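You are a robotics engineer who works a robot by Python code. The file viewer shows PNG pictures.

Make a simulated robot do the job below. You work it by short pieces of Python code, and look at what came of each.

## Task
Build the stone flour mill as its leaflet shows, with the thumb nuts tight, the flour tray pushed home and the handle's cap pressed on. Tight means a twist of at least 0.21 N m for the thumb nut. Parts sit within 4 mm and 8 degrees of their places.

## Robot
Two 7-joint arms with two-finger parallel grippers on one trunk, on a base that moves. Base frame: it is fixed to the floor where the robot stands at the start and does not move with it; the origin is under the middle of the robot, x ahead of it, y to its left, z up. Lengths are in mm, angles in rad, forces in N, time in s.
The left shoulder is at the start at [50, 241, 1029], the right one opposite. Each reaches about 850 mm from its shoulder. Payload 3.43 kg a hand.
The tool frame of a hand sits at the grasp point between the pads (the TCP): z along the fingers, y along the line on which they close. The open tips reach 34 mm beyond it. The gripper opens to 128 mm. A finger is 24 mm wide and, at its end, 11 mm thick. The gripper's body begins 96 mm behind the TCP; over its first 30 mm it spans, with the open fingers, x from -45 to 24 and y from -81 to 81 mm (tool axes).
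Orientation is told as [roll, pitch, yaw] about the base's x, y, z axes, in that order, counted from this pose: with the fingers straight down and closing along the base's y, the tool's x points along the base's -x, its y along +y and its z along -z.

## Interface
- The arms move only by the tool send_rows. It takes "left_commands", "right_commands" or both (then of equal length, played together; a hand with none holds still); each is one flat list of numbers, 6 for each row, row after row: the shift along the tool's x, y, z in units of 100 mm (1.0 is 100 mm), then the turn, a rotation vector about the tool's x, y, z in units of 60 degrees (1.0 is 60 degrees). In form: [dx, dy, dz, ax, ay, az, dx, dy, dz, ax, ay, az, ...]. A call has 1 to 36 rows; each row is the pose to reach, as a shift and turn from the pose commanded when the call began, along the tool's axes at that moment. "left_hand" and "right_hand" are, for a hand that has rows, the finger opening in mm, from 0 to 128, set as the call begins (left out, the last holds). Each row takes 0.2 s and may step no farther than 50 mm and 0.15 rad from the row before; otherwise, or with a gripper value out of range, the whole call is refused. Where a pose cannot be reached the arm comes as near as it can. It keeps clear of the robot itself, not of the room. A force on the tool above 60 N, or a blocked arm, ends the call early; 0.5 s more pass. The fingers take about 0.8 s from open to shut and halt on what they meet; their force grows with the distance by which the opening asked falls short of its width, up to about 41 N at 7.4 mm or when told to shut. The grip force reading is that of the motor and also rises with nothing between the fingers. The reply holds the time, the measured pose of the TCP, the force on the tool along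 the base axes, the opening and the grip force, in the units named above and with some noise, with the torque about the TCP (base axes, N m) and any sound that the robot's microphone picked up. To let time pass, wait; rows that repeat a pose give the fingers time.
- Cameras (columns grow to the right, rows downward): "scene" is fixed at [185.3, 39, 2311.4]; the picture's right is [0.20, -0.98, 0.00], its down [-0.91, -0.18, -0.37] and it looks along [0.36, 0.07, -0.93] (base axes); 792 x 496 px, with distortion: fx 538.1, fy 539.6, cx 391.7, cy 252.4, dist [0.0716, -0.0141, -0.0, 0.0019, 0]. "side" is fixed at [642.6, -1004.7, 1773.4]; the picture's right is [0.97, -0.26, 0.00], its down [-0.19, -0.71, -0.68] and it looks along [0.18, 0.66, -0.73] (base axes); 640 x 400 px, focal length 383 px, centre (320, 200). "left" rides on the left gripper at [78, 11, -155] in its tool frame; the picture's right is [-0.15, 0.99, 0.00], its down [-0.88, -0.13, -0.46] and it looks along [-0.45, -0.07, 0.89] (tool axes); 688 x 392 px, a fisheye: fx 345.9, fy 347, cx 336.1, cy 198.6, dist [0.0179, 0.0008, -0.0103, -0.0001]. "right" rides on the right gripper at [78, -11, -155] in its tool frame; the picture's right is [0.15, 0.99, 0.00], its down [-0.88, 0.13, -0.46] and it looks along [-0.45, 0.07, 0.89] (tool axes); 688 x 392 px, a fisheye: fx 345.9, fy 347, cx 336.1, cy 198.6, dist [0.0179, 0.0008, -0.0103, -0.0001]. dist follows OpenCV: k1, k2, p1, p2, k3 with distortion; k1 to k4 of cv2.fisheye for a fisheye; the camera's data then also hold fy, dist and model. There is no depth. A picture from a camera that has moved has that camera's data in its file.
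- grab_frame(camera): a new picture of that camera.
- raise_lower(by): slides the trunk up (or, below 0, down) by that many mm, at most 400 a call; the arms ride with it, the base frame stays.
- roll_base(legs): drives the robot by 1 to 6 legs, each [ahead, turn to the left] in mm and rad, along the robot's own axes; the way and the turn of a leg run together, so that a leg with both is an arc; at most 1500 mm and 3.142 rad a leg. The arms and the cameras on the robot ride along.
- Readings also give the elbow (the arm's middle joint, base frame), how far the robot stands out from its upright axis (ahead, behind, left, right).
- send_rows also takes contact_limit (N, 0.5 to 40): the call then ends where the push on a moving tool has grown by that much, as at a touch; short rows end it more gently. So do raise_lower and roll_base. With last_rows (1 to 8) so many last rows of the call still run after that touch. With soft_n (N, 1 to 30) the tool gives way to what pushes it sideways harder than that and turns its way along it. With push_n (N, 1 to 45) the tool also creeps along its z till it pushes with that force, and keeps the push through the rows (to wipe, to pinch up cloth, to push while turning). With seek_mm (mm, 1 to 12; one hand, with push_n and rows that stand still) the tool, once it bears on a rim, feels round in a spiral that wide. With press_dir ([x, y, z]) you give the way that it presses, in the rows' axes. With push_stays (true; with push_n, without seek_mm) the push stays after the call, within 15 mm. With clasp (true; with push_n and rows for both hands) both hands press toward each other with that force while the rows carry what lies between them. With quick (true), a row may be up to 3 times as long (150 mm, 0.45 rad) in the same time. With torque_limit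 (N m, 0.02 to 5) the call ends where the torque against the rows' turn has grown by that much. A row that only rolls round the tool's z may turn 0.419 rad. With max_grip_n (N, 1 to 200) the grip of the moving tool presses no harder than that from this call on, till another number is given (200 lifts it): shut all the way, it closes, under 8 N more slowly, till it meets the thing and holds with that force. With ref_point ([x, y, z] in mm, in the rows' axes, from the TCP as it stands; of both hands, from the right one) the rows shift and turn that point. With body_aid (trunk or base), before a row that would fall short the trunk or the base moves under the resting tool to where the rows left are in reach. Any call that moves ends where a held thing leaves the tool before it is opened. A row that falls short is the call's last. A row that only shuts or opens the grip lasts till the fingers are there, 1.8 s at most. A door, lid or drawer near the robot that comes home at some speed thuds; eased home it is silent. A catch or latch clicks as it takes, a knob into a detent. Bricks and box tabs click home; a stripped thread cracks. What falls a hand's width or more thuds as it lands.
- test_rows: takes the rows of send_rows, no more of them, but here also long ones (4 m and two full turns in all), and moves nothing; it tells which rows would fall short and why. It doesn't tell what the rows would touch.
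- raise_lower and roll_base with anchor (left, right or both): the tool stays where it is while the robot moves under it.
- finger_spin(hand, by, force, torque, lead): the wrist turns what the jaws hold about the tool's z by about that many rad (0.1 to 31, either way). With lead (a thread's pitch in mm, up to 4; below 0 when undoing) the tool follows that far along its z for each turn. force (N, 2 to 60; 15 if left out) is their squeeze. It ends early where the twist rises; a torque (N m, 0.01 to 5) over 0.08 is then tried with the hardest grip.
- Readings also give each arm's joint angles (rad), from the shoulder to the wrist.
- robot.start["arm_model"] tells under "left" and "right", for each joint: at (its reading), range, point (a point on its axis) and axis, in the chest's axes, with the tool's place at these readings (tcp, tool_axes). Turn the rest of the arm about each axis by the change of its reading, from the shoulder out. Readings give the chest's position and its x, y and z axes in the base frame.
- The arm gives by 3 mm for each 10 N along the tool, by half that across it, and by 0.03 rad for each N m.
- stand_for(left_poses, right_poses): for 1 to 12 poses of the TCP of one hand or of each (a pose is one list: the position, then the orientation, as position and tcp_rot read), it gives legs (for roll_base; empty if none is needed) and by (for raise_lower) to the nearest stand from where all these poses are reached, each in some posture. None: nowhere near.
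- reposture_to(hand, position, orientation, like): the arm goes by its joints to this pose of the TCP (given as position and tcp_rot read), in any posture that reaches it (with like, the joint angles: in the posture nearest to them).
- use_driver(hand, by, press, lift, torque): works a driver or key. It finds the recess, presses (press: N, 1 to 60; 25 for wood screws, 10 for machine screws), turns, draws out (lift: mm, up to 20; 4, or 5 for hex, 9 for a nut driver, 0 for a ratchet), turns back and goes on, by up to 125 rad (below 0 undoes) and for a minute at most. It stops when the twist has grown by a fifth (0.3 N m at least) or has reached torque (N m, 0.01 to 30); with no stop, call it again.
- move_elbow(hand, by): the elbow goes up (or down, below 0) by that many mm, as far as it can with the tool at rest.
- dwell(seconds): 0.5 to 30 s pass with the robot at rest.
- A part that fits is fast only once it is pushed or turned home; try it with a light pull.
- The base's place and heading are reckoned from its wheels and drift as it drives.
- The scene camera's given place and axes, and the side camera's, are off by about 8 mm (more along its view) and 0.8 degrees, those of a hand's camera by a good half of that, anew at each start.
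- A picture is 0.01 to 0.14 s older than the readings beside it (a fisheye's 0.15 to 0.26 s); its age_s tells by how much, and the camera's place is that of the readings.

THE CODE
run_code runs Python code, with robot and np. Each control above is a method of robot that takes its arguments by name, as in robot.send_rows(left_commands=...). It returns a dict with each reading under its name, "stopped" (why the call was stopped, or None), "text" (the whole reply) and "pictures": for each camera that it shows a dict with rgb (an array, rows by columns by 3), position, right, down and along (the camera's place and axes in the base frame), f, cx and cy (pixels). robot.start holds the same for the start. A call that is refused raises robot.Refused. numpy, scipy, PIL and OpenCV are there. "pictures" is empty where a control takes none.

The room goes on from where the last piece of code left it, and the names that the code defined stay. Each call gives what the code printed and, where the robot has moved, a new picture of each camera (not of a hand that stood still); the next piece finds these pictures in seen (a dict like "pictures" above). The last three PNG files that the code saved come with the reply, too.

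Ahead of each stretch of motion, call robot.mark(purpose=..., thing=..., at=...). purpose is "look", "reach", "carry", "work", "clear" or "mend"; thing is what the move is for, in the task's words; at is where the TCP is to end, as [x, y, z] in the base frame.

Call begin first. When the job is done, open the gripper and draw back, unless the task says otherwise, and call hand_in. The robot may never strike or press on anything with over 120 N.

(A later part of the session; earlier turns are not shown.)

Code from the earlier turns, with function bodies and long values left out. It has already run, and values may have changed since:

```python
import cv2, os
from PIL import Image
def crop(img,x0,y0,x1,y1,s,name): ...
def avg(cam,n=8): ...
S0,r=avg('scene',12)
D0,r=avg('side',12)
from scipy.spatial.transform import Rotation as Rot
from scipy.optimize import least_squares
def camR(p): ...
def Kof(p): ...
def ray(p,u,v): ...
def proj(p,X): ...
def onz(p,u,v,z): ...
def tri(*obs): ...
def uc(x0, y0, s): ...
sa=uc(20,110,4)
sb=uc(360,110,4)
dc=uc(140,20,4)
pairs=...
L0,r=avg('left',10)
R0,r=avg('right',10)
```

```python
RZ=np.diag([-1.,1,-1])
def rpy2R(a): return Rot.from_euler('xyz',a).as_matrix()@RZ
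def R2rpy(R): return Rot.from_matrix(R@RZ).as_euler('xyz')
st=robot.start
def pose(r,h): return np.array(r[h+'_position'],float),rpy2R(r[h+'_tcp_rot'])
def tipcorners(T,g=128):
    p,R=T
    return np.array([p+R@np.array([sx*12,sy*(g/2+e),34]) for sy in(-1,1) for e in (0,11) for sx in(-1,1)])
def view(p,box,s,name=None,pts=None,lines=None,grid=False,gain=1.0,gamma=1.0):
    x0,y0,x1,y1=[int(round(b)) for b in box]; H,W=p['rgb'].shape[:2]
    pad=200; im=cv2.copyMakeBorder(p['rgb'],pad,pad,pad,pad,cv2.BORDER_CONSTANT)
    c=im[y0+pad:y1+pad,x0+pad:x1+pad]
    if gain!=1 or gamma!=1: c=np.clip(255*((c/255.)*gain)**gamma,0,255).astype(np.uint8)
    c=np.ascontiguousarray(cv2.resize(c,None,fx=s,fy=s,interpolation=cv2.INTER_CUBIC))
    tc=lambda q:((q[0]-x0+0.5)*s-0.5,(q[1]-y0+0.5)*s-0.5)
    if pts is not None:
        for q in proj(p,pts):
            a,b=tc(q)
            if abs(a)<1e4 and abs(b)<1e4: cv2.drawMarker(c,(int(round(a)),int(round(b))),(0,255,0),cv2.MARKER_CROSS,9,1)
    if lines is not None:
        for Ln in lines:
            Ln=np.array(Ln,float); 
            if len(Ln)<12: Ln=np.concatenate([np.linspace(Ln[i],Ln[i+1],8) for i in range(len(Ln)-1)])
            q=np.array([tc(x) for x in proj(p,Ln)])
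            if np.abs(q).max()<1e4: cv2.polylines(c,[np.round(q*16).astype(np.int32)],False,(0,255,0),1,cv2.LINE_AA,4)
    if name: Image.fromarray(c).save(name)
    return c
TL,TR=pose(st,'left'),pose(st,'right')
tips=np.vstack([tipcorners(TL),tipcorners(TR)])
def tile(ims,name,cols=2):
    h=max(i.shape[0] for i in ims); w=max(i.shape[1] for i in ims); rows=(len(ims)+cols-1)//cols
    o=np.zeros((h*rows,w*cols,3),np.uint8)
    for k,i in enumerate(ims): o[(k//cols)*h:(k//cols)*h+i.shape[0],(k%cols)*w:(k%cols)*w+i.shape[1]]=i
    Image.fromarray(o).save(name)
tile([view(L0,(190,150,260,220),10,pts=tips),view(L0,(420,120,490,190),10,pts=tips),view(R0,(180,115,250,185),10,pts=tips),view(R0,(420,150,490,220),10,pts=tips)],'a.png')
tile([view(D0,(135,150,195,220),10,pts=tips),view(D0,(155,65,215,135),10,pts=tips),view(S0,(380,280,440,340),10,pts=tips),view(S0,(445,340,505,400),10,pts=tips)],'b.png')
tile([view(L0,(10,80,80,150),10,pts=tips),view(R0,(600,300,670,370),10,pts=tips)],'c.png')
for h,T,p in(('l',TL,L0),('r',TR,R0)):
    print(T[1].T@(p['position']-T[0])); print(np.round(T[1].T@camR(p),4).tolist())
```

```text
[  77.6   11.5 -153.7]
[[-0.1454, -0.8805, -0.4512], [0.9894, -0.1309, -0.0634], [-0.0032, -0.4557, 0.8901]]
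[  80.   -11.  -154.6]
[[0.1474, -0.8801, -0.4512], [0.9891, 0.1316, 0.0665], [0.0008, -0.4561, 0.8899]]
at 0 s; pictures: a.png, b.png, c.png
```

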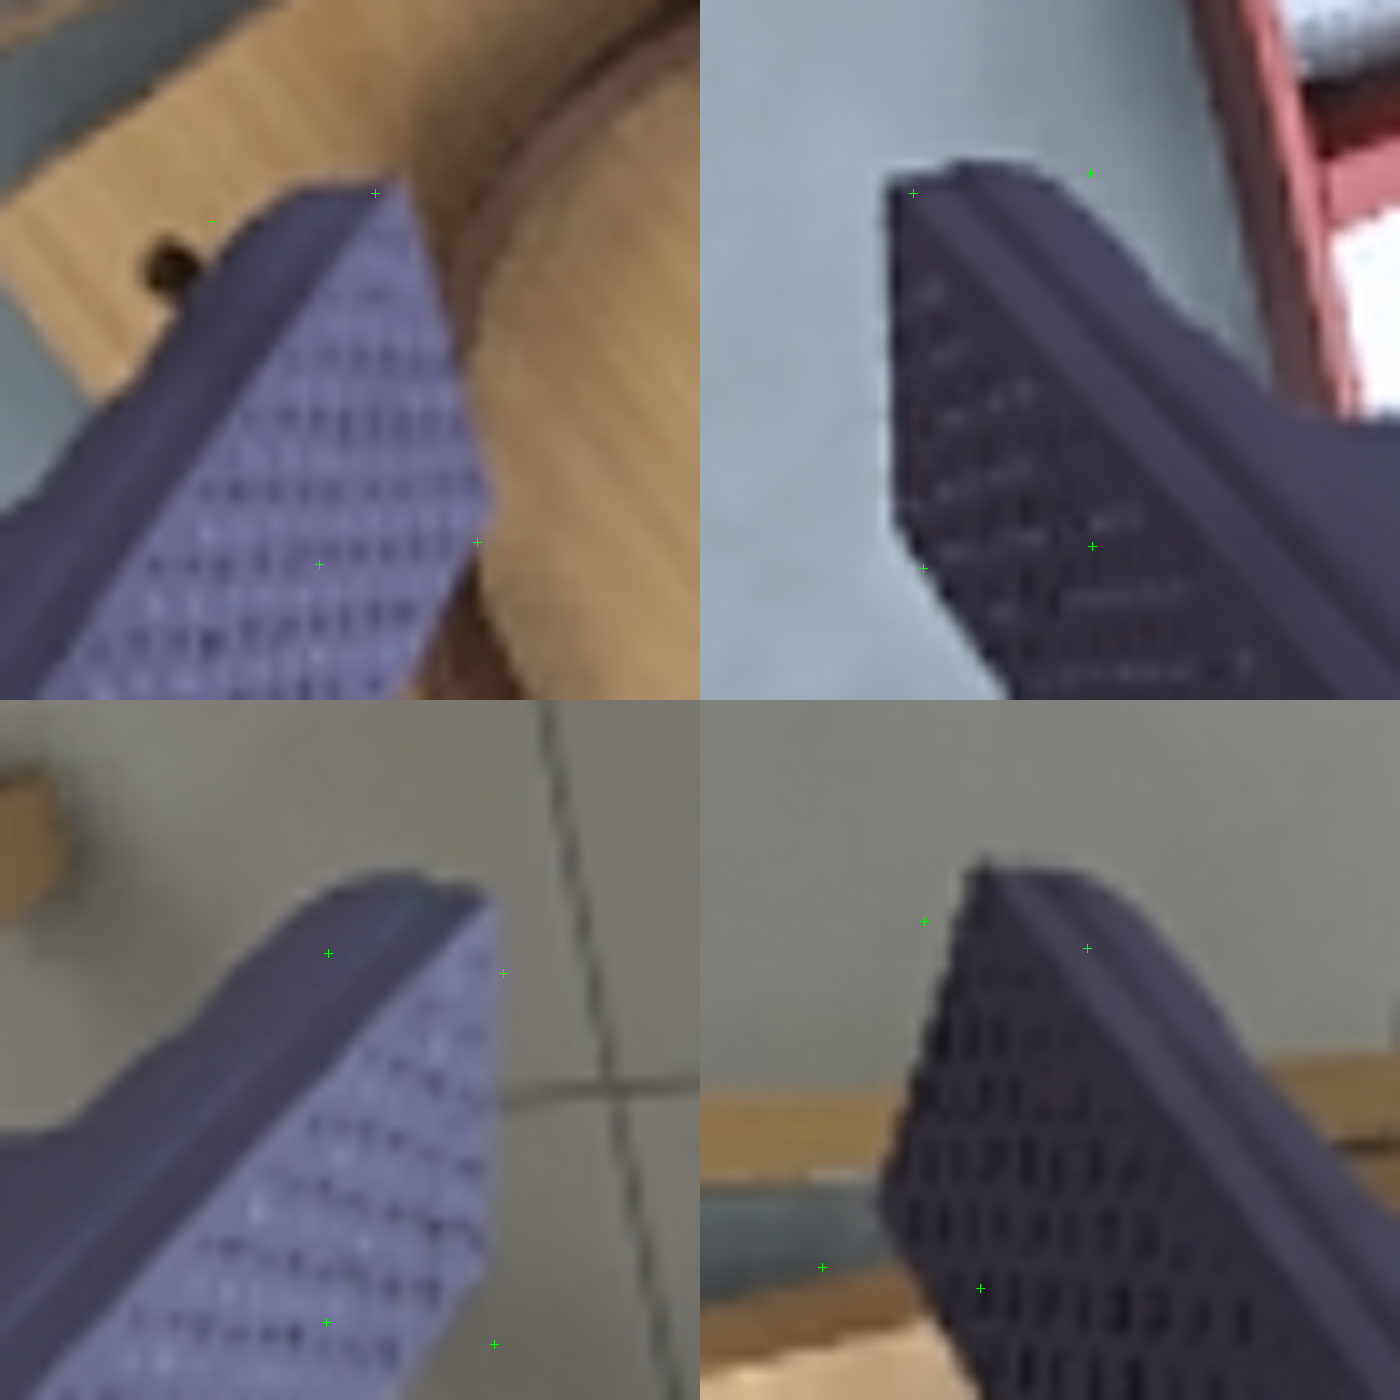

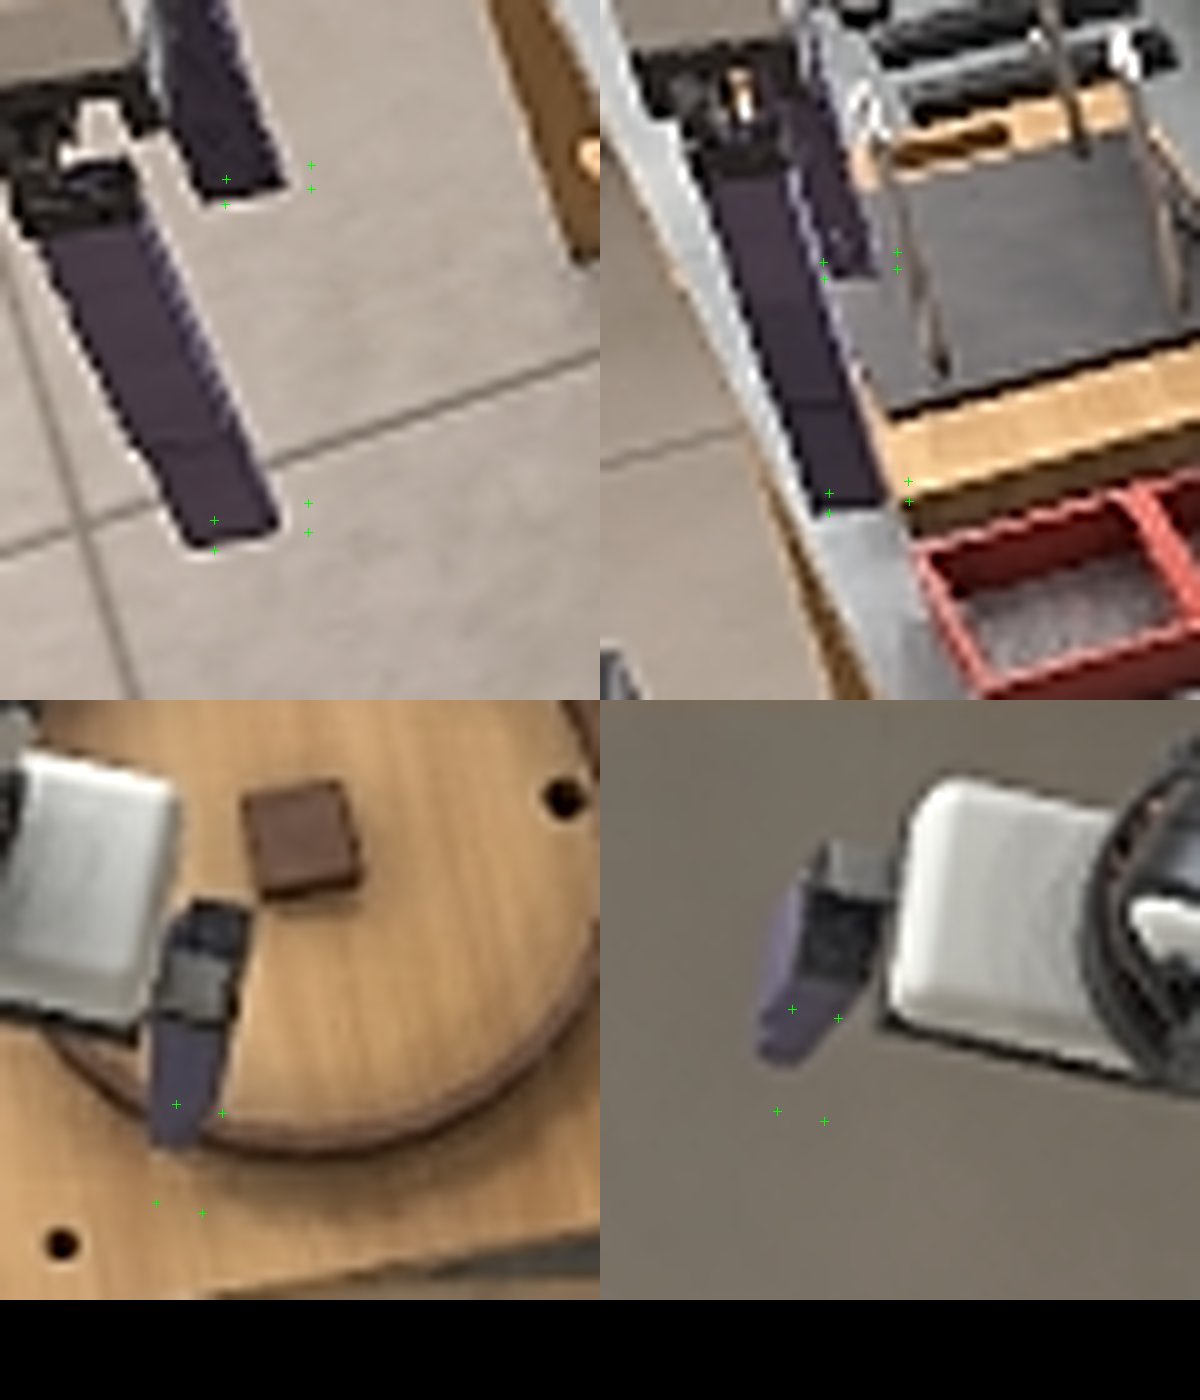

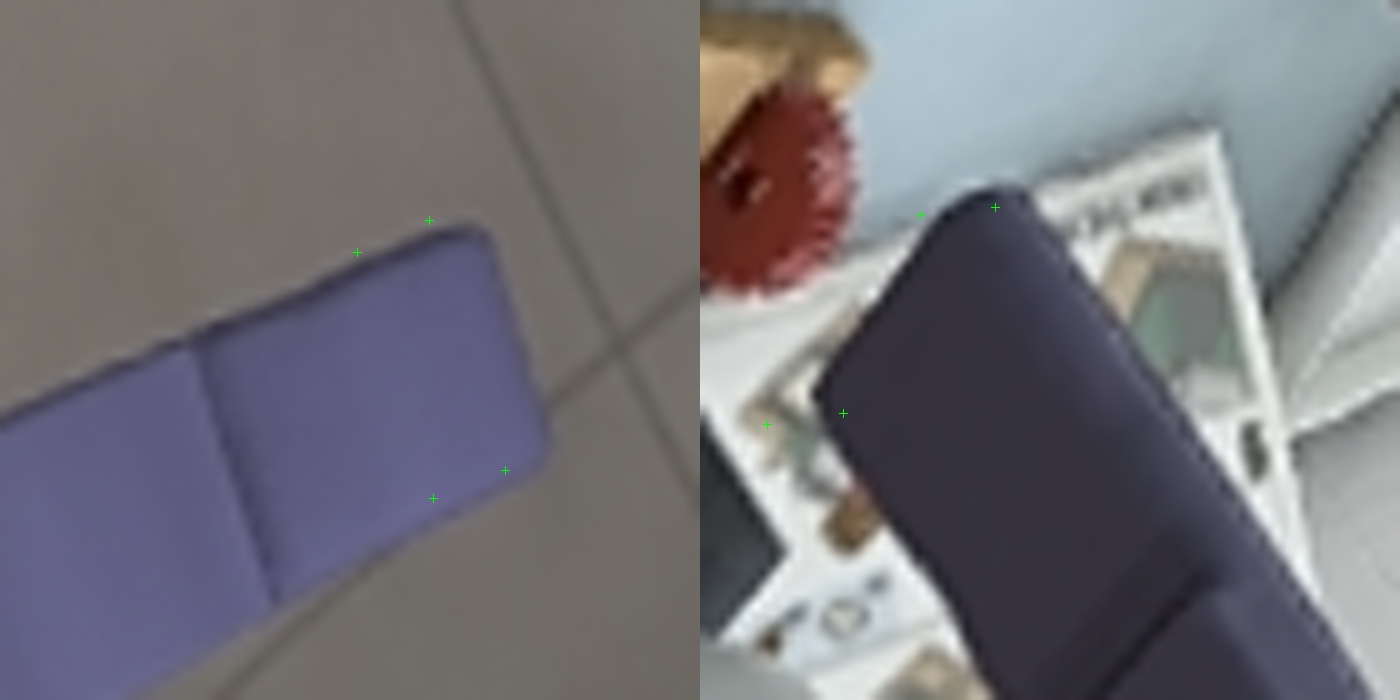

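```python
def avg(cam,n=6):
    L=[];Pp=[];Rr=[]
    for i in range(n):
        p=robot.grab_frame(camera=cam)['pictures'][cam]
        L.append(p['rgb'].astype(np.float32)); Pp.append(p['position']); Rr.append(camR(p))
    p=dict(p); p['rgb']=np.clip(np.mean(L,0)+0.5,0,255).astype(np.uint8)
    p['position']=np.mean(Pp,0); M=Rot.from_matrix(np.array(Rr)).mean().as_matrix()
    p['right'],p['down'],p['along']=M.T; p['sd']=np.std(Pp,0); p['cam']=cam
    return p
L0=avg('left',12); R0=avg('right',12); S0['cam']='scene'; D0['cam']='side'
print(L0['position'],L0['sd'],R0['position'],R0['sd'])
def blob(p,u,v,r=4,dark=True):
    g=p['rgb'].astype(float).mean(2)
    for it in range(3):
        x0,y0=int(round(u)),int(round(v)); w=g[y0-r:y0+r+1,x0-r:x0+r+1]
        if not dark: w=-w
        bg=np.median(np.concatenate([w[0],w[-1],w[:,0],w[:,-1]])); lo=w.min()
        m=np.clip((bg-w)/(bg-lo),0,1); m=np.clip((m-0.25)/0.5,0,1)
        yy,xx=np.mgrid[y0-r:y0+r+1,x0-r:x0+r+1]
        u,v=(m*xx).sum()/m.sum(),(m*yy).sum()/m.sum()
    return u,v
view(L0,(170,70,430,300),6,'a.png'); view(L0,(440,10,688,200),6,'b.png'); view(R0,(280,170,688,320),4,'c.png')
```

```text
[ 406.8  164.3 1264.4] [0. 0. 0.] [ 330.8 -172.6 1210.9] [0. 0. 0.]
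at 0 s; pictures: a.png, b.png, c.png
```

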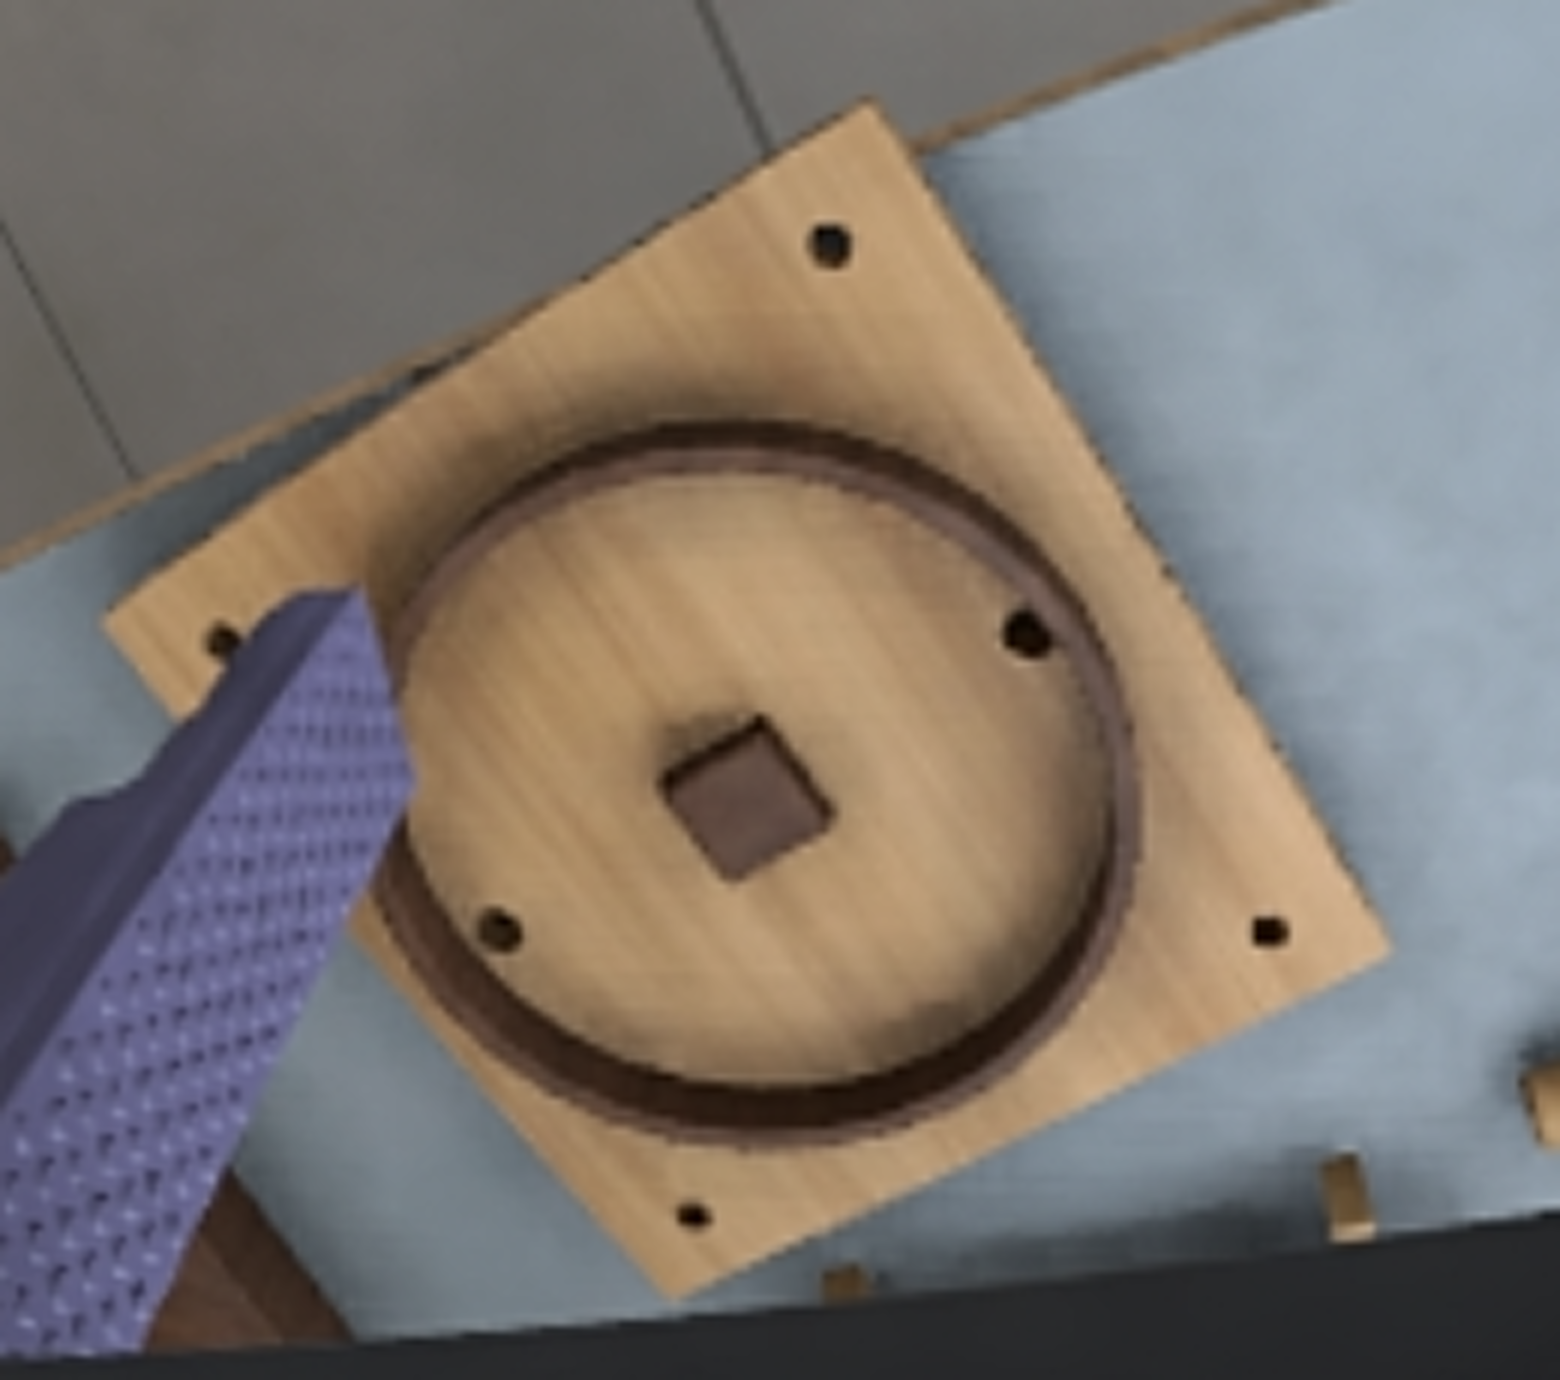

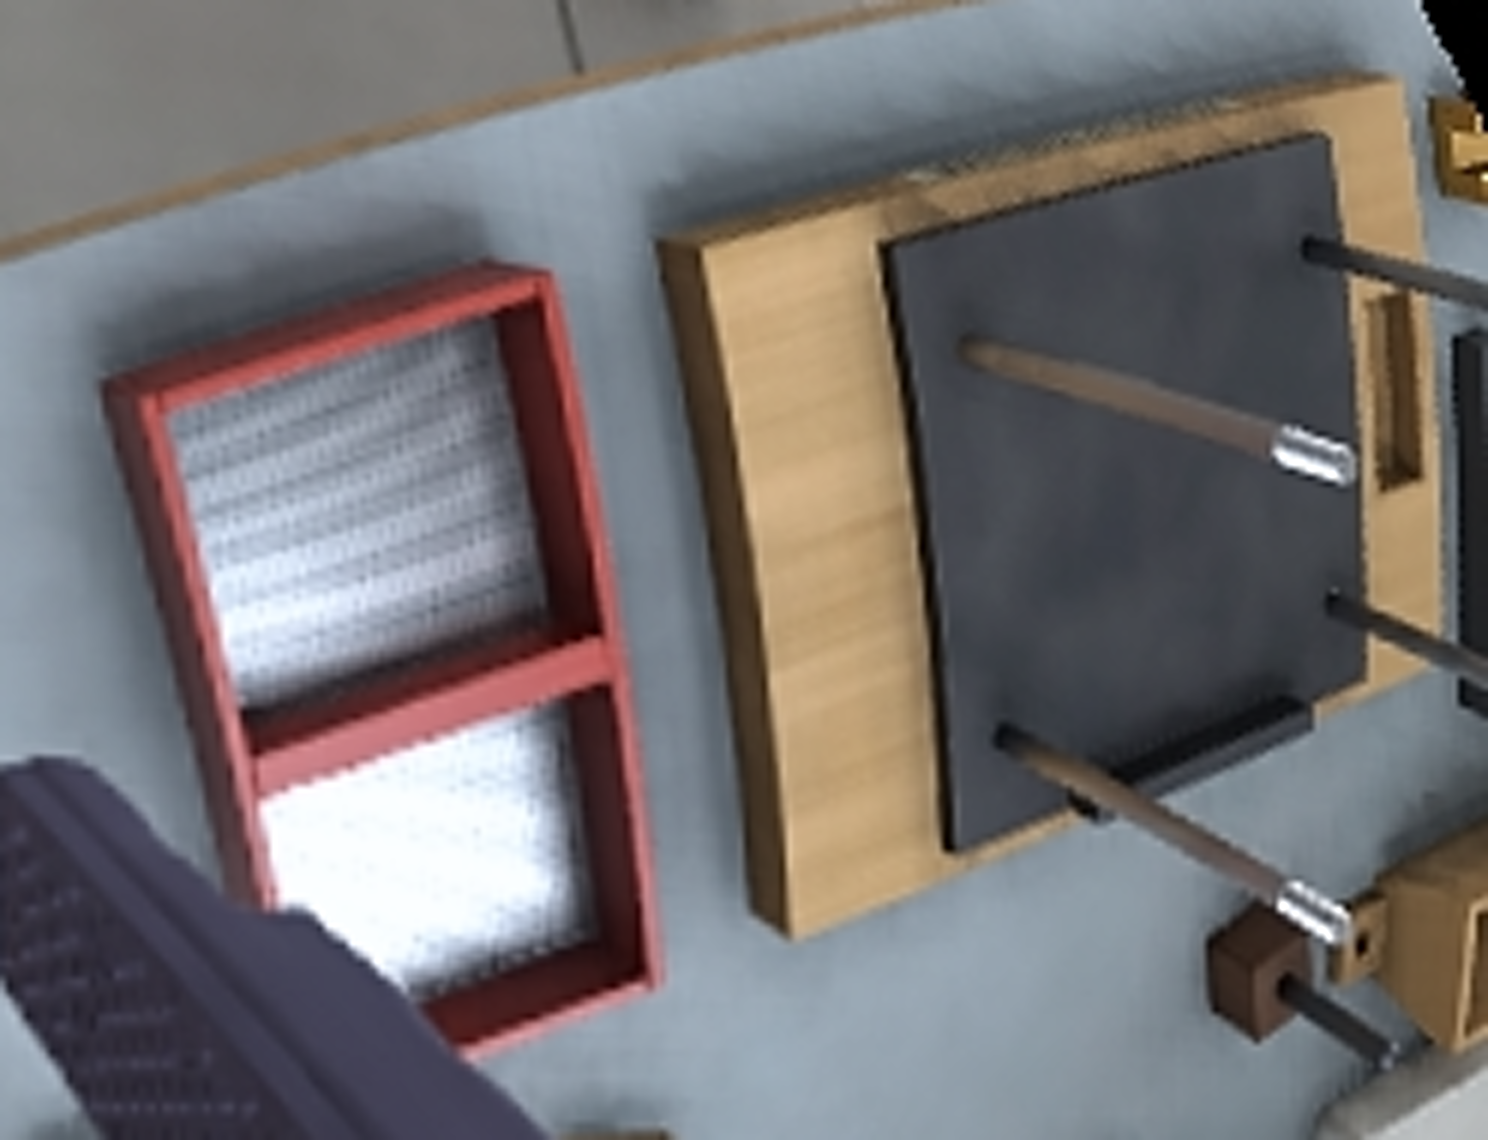

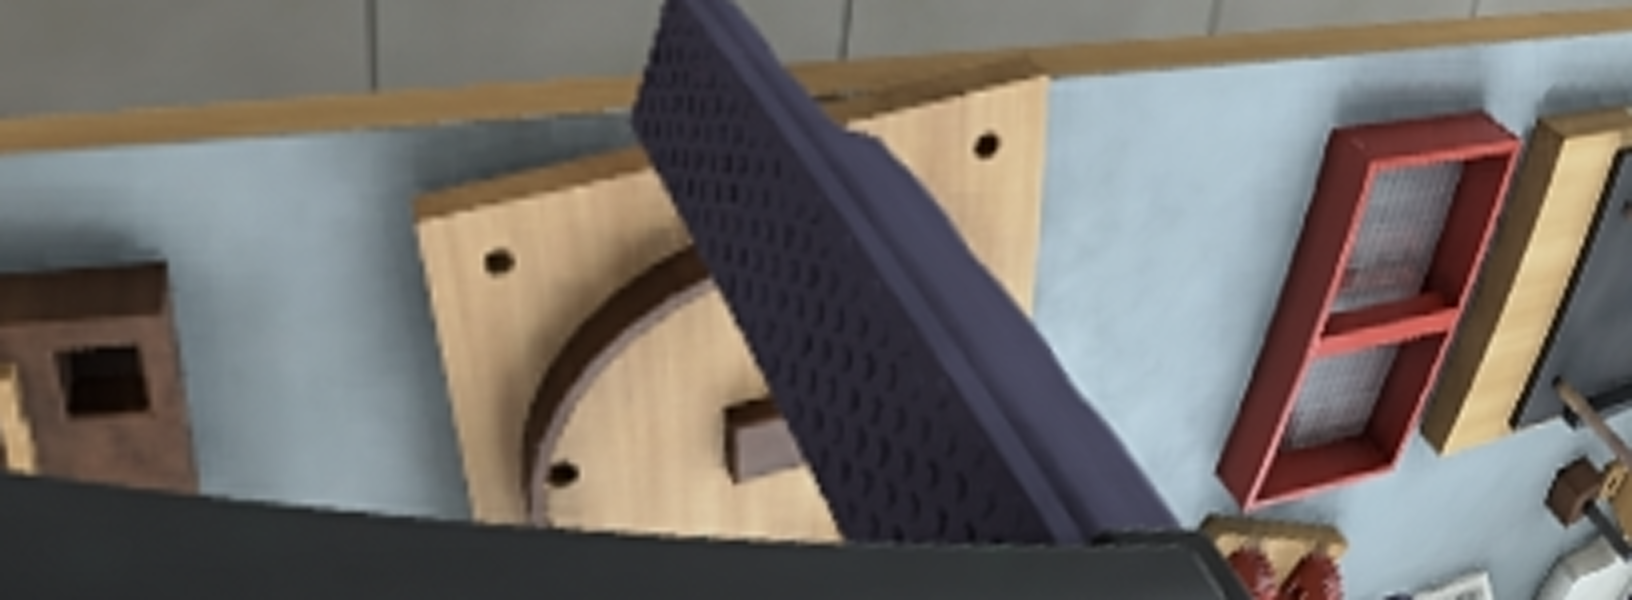

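```python
la=uc(170,70,6); lb=uc(440,10,6); rc=uc(280,170,4); lf=uc(0,0,2.3)
OBS=[]  # (name,view,u,v,sd)
VIEWS={'S0':S0,'D0':D0,'L0':L0,'R0':R0}
def ob(n,vw,uv,sd=0.6): OBS.append((n,vw,uv[0],uv[1],sd))
for k,(a,b) in pairs.items():
    if k in('deckhFR','deckhNR','deckhNL','run c','run s','run b'):
        ob(k,'S0',blob(S0,*a,r=4 if k!='run b' else 6),0.3); ob(k,'D0',blob(D0,*b,r=4 if k!='run b' else 7),0.3)
    else:
        sd=1.5 if k in('trayNR','trayNL','baseNR','sieveFR') else 0.7
        ob(k,'S0',a,sd); ob(k,'D0',b,sd)
ob('deckhFR','L0',blob(L0,*la(692,1215),r=5),0.3); ob('deckhNL','L0',blob(L0,*la(830,245),r=6),0.3); ob('deckhFL','L0',blob(L0,*la(1269,930),r=5),0.3)
ob('deckhNR','L0',la(224,643)); ob('deckhFL','D0',blob(D0,*dc(434,500),r=3),0.3); ob('boss','L0',la(748,803))
ob('deckhNR','R0',blob(R0,*rc(498,262),r=6),0.3); ob('deckhNL','R0',blob(R0,*rc(987,146),r=6),0.3)
ob('flourR','L0',la(500,931)); ob('flourR','R0',rc(563,473)); ob('flourR','S0',sb(306,719)); ob('flourL','L0',la(1027,634)); ob('flourL','D0',dc(347,546),1)
ob('deckNL','L0',la(875,100)); ob('deckNL','R0',rc(1049,72)); ob('deckNL','S0',sb(78,936)); ob('deckNL','D0',dc(213,579))
ob('deckNR','L0',la(102,622)); ob('deckNR','R0',rc(417,221)); ob('deckNR','S0',sb(394,876))
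ob('deckFR','L0',la(673,1300)); ob('deckFR','S0',sb(316,555)); ob('deckFR','D0',dc(569,602))
ob('deckFL','L0',la(1392,950)); ob('deckFL','D0',dc(443,479))
ob('sockNL','R0',rc(104,382)); ob('baseNL','R0',rc(168,315)); ob('sockNL','L0',lf(352,518),1)
ob('sieveFL','L0',lb(664,988)); ob('sieveFL','R0',rc(1395,470),1); ob('sieveFR','R0',rc(1245,508)); 
ob('sieveNL','L0',lb(552,272)); ob('sieveNL','R0',rc(1520,142)); ob('sieveNL','D0',dc(184,400),1)
ob('sieveNR','L0',lb(140,397)); ob('sieveNR','R0',rc(1364,160)); ob('sieveNR','D0',dc(219,450),1)
ob('nbFR','L0',lb(792,942)); ob('nbFR','R0',rc(1443,456)); ob('nbFR','S0',sa(968,610)); ob('nbFR','D0',dc(350,336),1)
ob('nbNR','L0',lb(702,250)); ob('nbNR','S0',sa(950,868)); ob('nbNL','L0',lb(1400,80),1); ob('nbNL','S0',sa(511,877))
ob('spindle','L0',lb(1393,1052)); 
ob('run c','L0',lf(66,700),1); ob('run s','L0',lf(98,732),1); ob('run b','L0',lf(46,671),1); ob('bed','L0',lf(131,656),1); ob('run b','R0',lf(83,633),1)
ob('tabNR','S0',sb(1398,893),1); ob('tabNR','R0',lf(38,520),1); ob('tabNR','L0',lf(12,600),1)
ob('nleafBL','L0',lf(1447,469),1); ob('nleafBL','S0',sa(771,437)); ob('nleafBL','D0',dc(431,243),1); ob('nleafBL','R0',uc(600,300,10)(518,128),1)
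# finger pad corners in the hand cameras
FING={'left':[((1,-1),uc(190,150,10)(405,174)),((-1,-1),uc(190,150,10)(495,505)),((1,1),uc(420,120,10)(186,178)),((-1,1),uc(420,120,10)(192,520))],
      'right':[((1,-1),uc(180,115,10)(499,193)),((-1,-1),uc(180,115,10)(485,570)),((1,1),uc(420,150,10)(276,155)),((-1,1),uc(420,150,10)(176,505))]}
def nomM(h):
    s=1 if h=='left' else -1
    al=np.array([-78,-11*s,155.]); al/=np.linalg.norm(al); ri=np.array([-0.1474*s,0.9891,0]); ri-=al*(ri@al); ri/=np.linalg.norm(ri)
    al=np.array([-0.4512,-0.0665*s,0.8899]); al/=np.linalg.norm(al); ri=np.array([-0.1474*s,0.9891,0]); ri-=al*(ri@al); ri/=np.linalg.norm(ri)
    return np.array([78,11*s,-155.]),np.array([ri,np.cross(al,ri),al]).T
def setpose(p,pos,M):
    q=dict(p); q['position']=np.array(pos,float); q['right'],q['down'],q['along']=M.T; return q
def handcam(p,h,T,c):
    t,M=nomM(h); return setpose(p,T[0]+T[1]@(t+c[:3]),T[1]@Rot.from_rotvec(c[3:]).as_matrix()@M)
def fixcam(p,c): return setpose(p,p['position']+c[:3],Rot.from_rotvec(c[3:]).as_matrix()@camR(p))
TL0=(np.array([484.7,152.8,1110.3]),rpy2R([-0.0005,-0.002,0])); TR0=(np.array([410.0,-161.5,1056.2]),rpy2R([0,0,0]))
names=sorted({o[0] for o in OBS})
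X0=np.array([tri(*[(VIEWS[o[1]],o[2],o[3]) for o in OBS if o[0]==n])[0] for n in names])
anch=[('D0',TR0,(1,-1),uc(135,150,10)(186,550)),('D0',TR0,(-1,-1),uc(135,150,10)(284,533)),('D0',TL0,(1,-1),uc(155,65,10)(210,518)),('D0',TL0,(-1,-1),uc(155,65,10)(290,505))]
anch2=[('D0',TR0,(1,1),uc(135,150,10)(202,207)),('D0',TR0,(-1,1),uc(135,150,10)(290,190)),('S0',TL0,(1,-1),uc(380,280,10)(150,450)),('S0',TR0,(1,1),uc(445,340,10)(197,370))]
def cams(x): return {'S0':fixcam(S0,x[0:6]),'D0':fixcam(D0,x[6:12]),'L0':handcam(L0,'left',TL0,x[12:18]),'R0':handcam(R0,'right',TR0,x[18:24])}
I3=(np.zeros(3),np.eye(3))
def res(x):
    C=cams(x); X=x[26:].reshape(-1,3); w,zt=x[24:26]; r=[]
    for n,vw,u,v,sd in OBS: r+=list((proj(C[vw],X[names.index(n)])[0]-(u,v))/sd)
    for h,c,p in(('left',x[12:18],L0),('right',x[18:24],R0)):
        q=handcam(p,h,I3,c)
        for (sx,sy),uv in FING[h]: r+=list((proj(q,[sx*w,sy*64,zt])[0]-uv)/0.5)
    for vw,T,(sx,sy),uv in anch: r+=list((proj(C[vw],T[0]+T[1]@[sx*12,sy*73,34])[0]-uv)/0.8)
    for vw,T,(sx,sy),uv in anch2: r+=list((proj(C[vw],T[0]+T[1]@[sx*12,sy*65,34])[0]-uv)/0.8)
    r+=list(x[0:3]/8)+list(x[3:6]/0.012)+list(x[6:9]/8)+list(x[9:12]/0.012)+list(x[12:15]/3.5)+list(x[15:18]/0.007)+list(x[18:21]/3.5)+list(x[21:24]/0.007)+[(w-11.5)/1,(zt-34)/0.7]
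    for grp in (['deckhFR','deckhNR','deckhNL','deckhFL','flourR','deckNL','deckNR','deckFR','deckFL'],['baseFL','baseFR','baseNL','sockFL','sockFR','sockNL','sockNR'],['post1','post2','post3','post4'],['tabFL','tabNR','leafBL','leafBR','nleafBL']):
        z=np.array([X[names.index(n)][2] for n in grp]); r+=list((z-z.mean())/(0.7 if grp[0]!='tabFL' else 2))
    return np.array(r)
x0=np.concatenate([np.zeros(24),[11.5,34],X0.ravel()])
sol=least_squares(res,x0,loss='soft_l1',x_scale='jac')
x=sol.x; C=cams(x); Xs=dict(zip(names,x[26:].reshape(-1,3)))
print(np.sqrt(np.mean(sol.fun**2)))
for i in range(4): print(x[6*i:6*i+3],np.degrees(x[6*i+3:6*i+6]).round(2).tolist())
print(x[24:26])
for n in names: print(n,Xs[n])
print([(o[0],o[1],sol.fun[2*i:2*i+2].round(1).tolist()) for i,o in enumerate(OBS) if np.abs(sol.fun[2*i:2*i+2]).max()>2]); print(sol.fun[2*len(OBS):2*len(OBS)+32])
```

```text
1.3109262605726175
[-2.6 -0.2  3.1] [-0.35, 0.44, 0.44]
[-1.6 -3.6  0. ] [0.15, -0.45, -0.13]
[ 0.3  2.  -4.4] [0.1, -0.11, 0.19]
[-4.1 -1.3  3.9] [-0.14, -0.09, -0.19]
[11.6 33.6]
baseFL [822.8 -95.5 834.1]
baseFR [ 885.  -338.1  834.4]
baseNL [ 601.6 -152.1  834.2]
baseNR [ 665.2 -393.6  834.2]
bed [ 732.8 -487.6  855.5]
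boss [623.3  72.9 843.5]
cap [910.  -17.6 812.5]
deckFL [694.2 221.8 832.1]
deckFR [780.7  15.4 832.2]
deckNL [469.2 129.2 832. ]
deckNR [555.6 -78.2 832.1]
deckhFL [683.2 191.1 832.2]
deckhFR [752.1  28.1 831.2]
deckhNL [498.9 114.8 832.5]
deckhNR [566.5 -47.5 832.4]
flourL [594.3 143.2 834.2]
flourR [654.6   0.5 832.2]
grip [ 934.5 -332.8  871.7]
hopper [1035.3  -19.6  861. ]
leafBL [ 943.  -193.6  804. ]
leafBR [1038.9 -602.8  804.6]
leafTL [1088.2 -159.5 1065.3]
leafTR [1184.5 -567.9 1063.8]
nbFR [632.2 514.8 827. ]
nbNL [382.2 768.  819.9]
nbNR [449.5 473.  824.7]
nleafBL [744.2 709.  804.3]
nut1 [ 918.7 -125.2  815. ]
nutL [ 805.6 1121.6  813. ]
pin [1050.2  -77.5  917.3]
post1 [979.8 219.  950.6]
post2 [992.9 160.8 950.6]
post3 [1006.9  102.6  950.7]
post4 [1020.2   44.2  950.6]
run b [ 751.8 -667.8  858.5]
run c [ 790.1 -654.5  859.1]
run s [ 837.2 -638.3  859.3]
sieveFL [638.1 469.7 830.9]
sieveFR [661.5 363.8 830.4]
sieveNL [454.6 426.2 830. ]
sieveNR [480.3 323.2 823.9]
sockFL [ 804.1 -126.   834.3]
sockFR [ 853.9 -320.4  834.3]
sockNL [ 632.8 -170.3  834.4]
sockNR [ 683.5 -365.1  834.2]
spindle [672.  746.  876.8]
tabFL [ 834.  1205.7  803.7]
tabNR [ 697.  -760.2  802.4]
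trayFL [ 955.2 -402.3  838.7]
trayFR [1009.3 -599.6  840.2]
trayNL [ 835.2 -430.8  830.6]
trayNR [ 887.1 -632.6  840.4]
[('deckhFR', 'D0', [-8.3, -13.0]), ('deckhFL', 'D0', [5.2, -16.0]), ('sieveNR', 'D0', [-0.7, 2.5])]
[-0.8 -0.   0.6 -0.2 -0.4 -0.8  0.9  1.8 -0.1  0.3  0.4 -0.7 -0.2  0.7 -0.7 -0.4  0.1 -0.5 -0.3 -0.5  0.  -0.4 -0.1 -0.2 -0.3 -0.3 -0.5  0.  -0.5 -0.1  0.
 -0. ]
at 0 s; pictures: none, as the robot has not moved
```

```python
OBS=[o for o in OBS if not(o[1]=='D0' and o[0] in('deckhFR','deckhFL','sieveNR'))]
ob('deckhFR','D0',dc(533,598)); ob('deckhFL','D0',dc(434,500))
sol=least_squares(res,x,loss='soft_l1',x_scale='jac'); x=sol.x; C=cams(x); Xs=dict(zip(names,x[26:].reshape(-1,3)))
print(np.sqrt(np.mean(sol.fun**2)))
for i in range(4): print(x[6*i:6*i+3],np.degrees(x[6*i+3:6*i+6]).round(2).tolist())
CAL={'scene':x[0:6].copy(),'side':x[6:12].copy(),'left':x[12:18].copy(),'right':x[18:24].copy()}
S=C['S0'];D=C['D0']
d=(Xs['sockFL']+Xs['sockNL']-Xs['sockFR']-Xs['sockNR']); e=(Xs['sockFL']-Xs['sockNL']+Xs['sockFR']-Xs['sockNR'])
print(np.arctan2(-d[0],d[1]),np.arctan2(e[1],e[0]),np.linalg.norm(d)/2,np.linalg.norm(e)/2)
TH=0.25; O=np.mean([Xs[k] for k in('sockFL','sockFR','sockNL','sockNR')],0); O[2]=0
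def Rz(a): return Rot.from_euler('z',a).as_matrix()
def W(u,v=None,z=None):
    q=np.array(u,float) if v is None else np.array([u,v,z],float)
    return O+q@Rz(TH).T
def Tb(X): return (np.array(X,float)-O)@Rz(TH)
print(O)
for n in names: print(n,Tb(Xs[n]))
def rect(p,z,u0,u1,v0,v1,s,name=None,grid=50,F=None):
    F=F or W
    us=np.arange(u1,u0,-1/s); vs=np.arange(v1,v0,-1/s); V,U=np.meshgrid(vs,us)
    q=proj(p,F(np.stack([U.ravel(),V.ravel(),np.full(U.size,z)],1))).astype(np.float32)
    im=cv2.remap(p['rgb'],q[:,0].reshape(U.shape),q[:,1].reshape(U.shape),cv2.INTER_CUBIC)
    if grid:
        ov=im.copy()
        for u in np.arange(np.ceil(u0/grid)*grid,u1,grid):
            y=int(round((u1-u)*s)); cv2.line(ov,(0,y),(im.shape[1],y),(0,255,255),1); cv2.putText(im,'%d'%u,(2,y-2),0,0.4,(255,255,0),1);cv2.putText(ov,'%d'%u,(2,y-2),0,0.4,(255,255,0),1)
        for v in np.arange(np.ceil(v0/grid)*grid,v1,grid):
            xx=int(round((v1-v)*s)); cv2.line(ov,(xx,0),(xx,im.shape[0]),(0,255,255),1); cv2.putText(im,'%d'%v,(xx+2,12),0,0.4,(255,255,0),1);cv2.putText(ov,'%d'%v,(xx+2,12),0,0.4,(255,255,0),1)
        im=cv2.addWeighted(im,0.7,ov,0.3,0)
    if name: Image.fromarray(im).save(name)
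    return im
rect(S,810,-250,450,-550,550,1.4,'a.png'); rect(S,810,-250,450,450,1550,1.4,'b.png'); rect(D,810,-250,450,-550,550,1.4,'c.png')
print('robot',Tb([0,0,0]))
print('nut R',Tb(onz(D,*dc(1326,1097),814)),'nutLF',Tb(onz(S,*sa(299,747),814)))
```

```text
0.4377610724164719
[-0.9  1.   3.8] [-0.4, 0.52, 0.44]
[ 1.3 -4.2  0.8] [0.11, -0.27, -0.12]
[ 0.1  1.9 -4.5] [0.1, -0.04, 0.19]
[-4.3 -1.3  3.7] [-0.15, -0.01, -0.19]
0.25191522961308993 0.25401139774323944 201.1798400269948 176.44041151378363
[ 743.5 -245.8    0. ]
baseFL [113.8 125.7 833.3]
baseFR [ 114.1 -124.9  833.5]
baseNL [-114.3  125.9  833.4]
baseNR [-112.7 -124.3  833.2]
bed [ -70.4 -232.2  854.7]
boss [-37.7 338.5 842.8]
cap [217.8 179.7 810.8]
deckFL [ 67.3 465.2 832.4]
deckFR [100.1 243.9 832.4]
deckNL [-173.3  431.2  832.3]
deckNR [-141.   209.   832.4]
deckhFL [ 49.3 438.4 832.5]
deckhFR [ 74.6 264.3 832.6]
deckhNL [-148.1  409.9  832.6]
deckhNR [-122.9  235.9  832.5]
flourL [-48.4 413.8 833.6]
flourR [-25.8 260.8 832.5]
grip [ 163.7 -132.   870.1]
hopper [338.9 146.7 859. ]
leafBL [206.    0.8 802.7]
leafBR [ 197.7 -419.8  803.4]
leafTL [ 356.2   -2.1 1063.3]
leafTR [ 348.4 -422.1 1062. ]
nbFR [ 79.9 764.5 826.9]
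nbNL [ -99.8 1071.5  820.3]
nbNR [-107.4  769.2  824.9]
nleafBL [236.7 925.1 803.5]
nut1 [199.6  73.2 813.3]
nutL [ 398.4 1309.9  811.2]
pin [339.2  86.9 915.3]
post1 [344.4 391.9 948.6]
post2 [342.8 332.2 948.6]
post3 [341.9 272.3 948.7]
post4 [340.4 212.3 948.6]
run b [ -96.4 -411.7  857.5]
run c [ -56.  -408.3  858.1]
run s [  -6.4 -404.3  858.1]
sieveFL [ 74.6 719.4 830.7]
sieveFR [ 71.  610.9 830.3]
sieveNL [-113.9  722.6  830.1]
sieveNR [-114.6  616.6  823.7]
sockFL [ 88.1 100.7 833.4]
sockFR [  88.3 -100.   833.4]
sockNL [-88.5 100.4 833.5]
sockNR [ -87.9 -101.1  833.4]
spindle [175.8 978.7 876.5]
tabFL [ 446.3 1383.9  802.5]
tabNR [-172.5 -488.   801.4]
trayFL [ 166.4 -204.6  837.2]
trayFR [ 170.  -409.4  838.7]
trayNL [  43.  -202.5  829.2]
trayNR [  43.4 -411.1  839.1]
robot [-659.6  422.1    0. ]
nut R [ 349.9 -455.4  814. ] nutLF [   3.2 1231.9  814. ]
at 0 s; pictures: a.png, b.png, c.png
```

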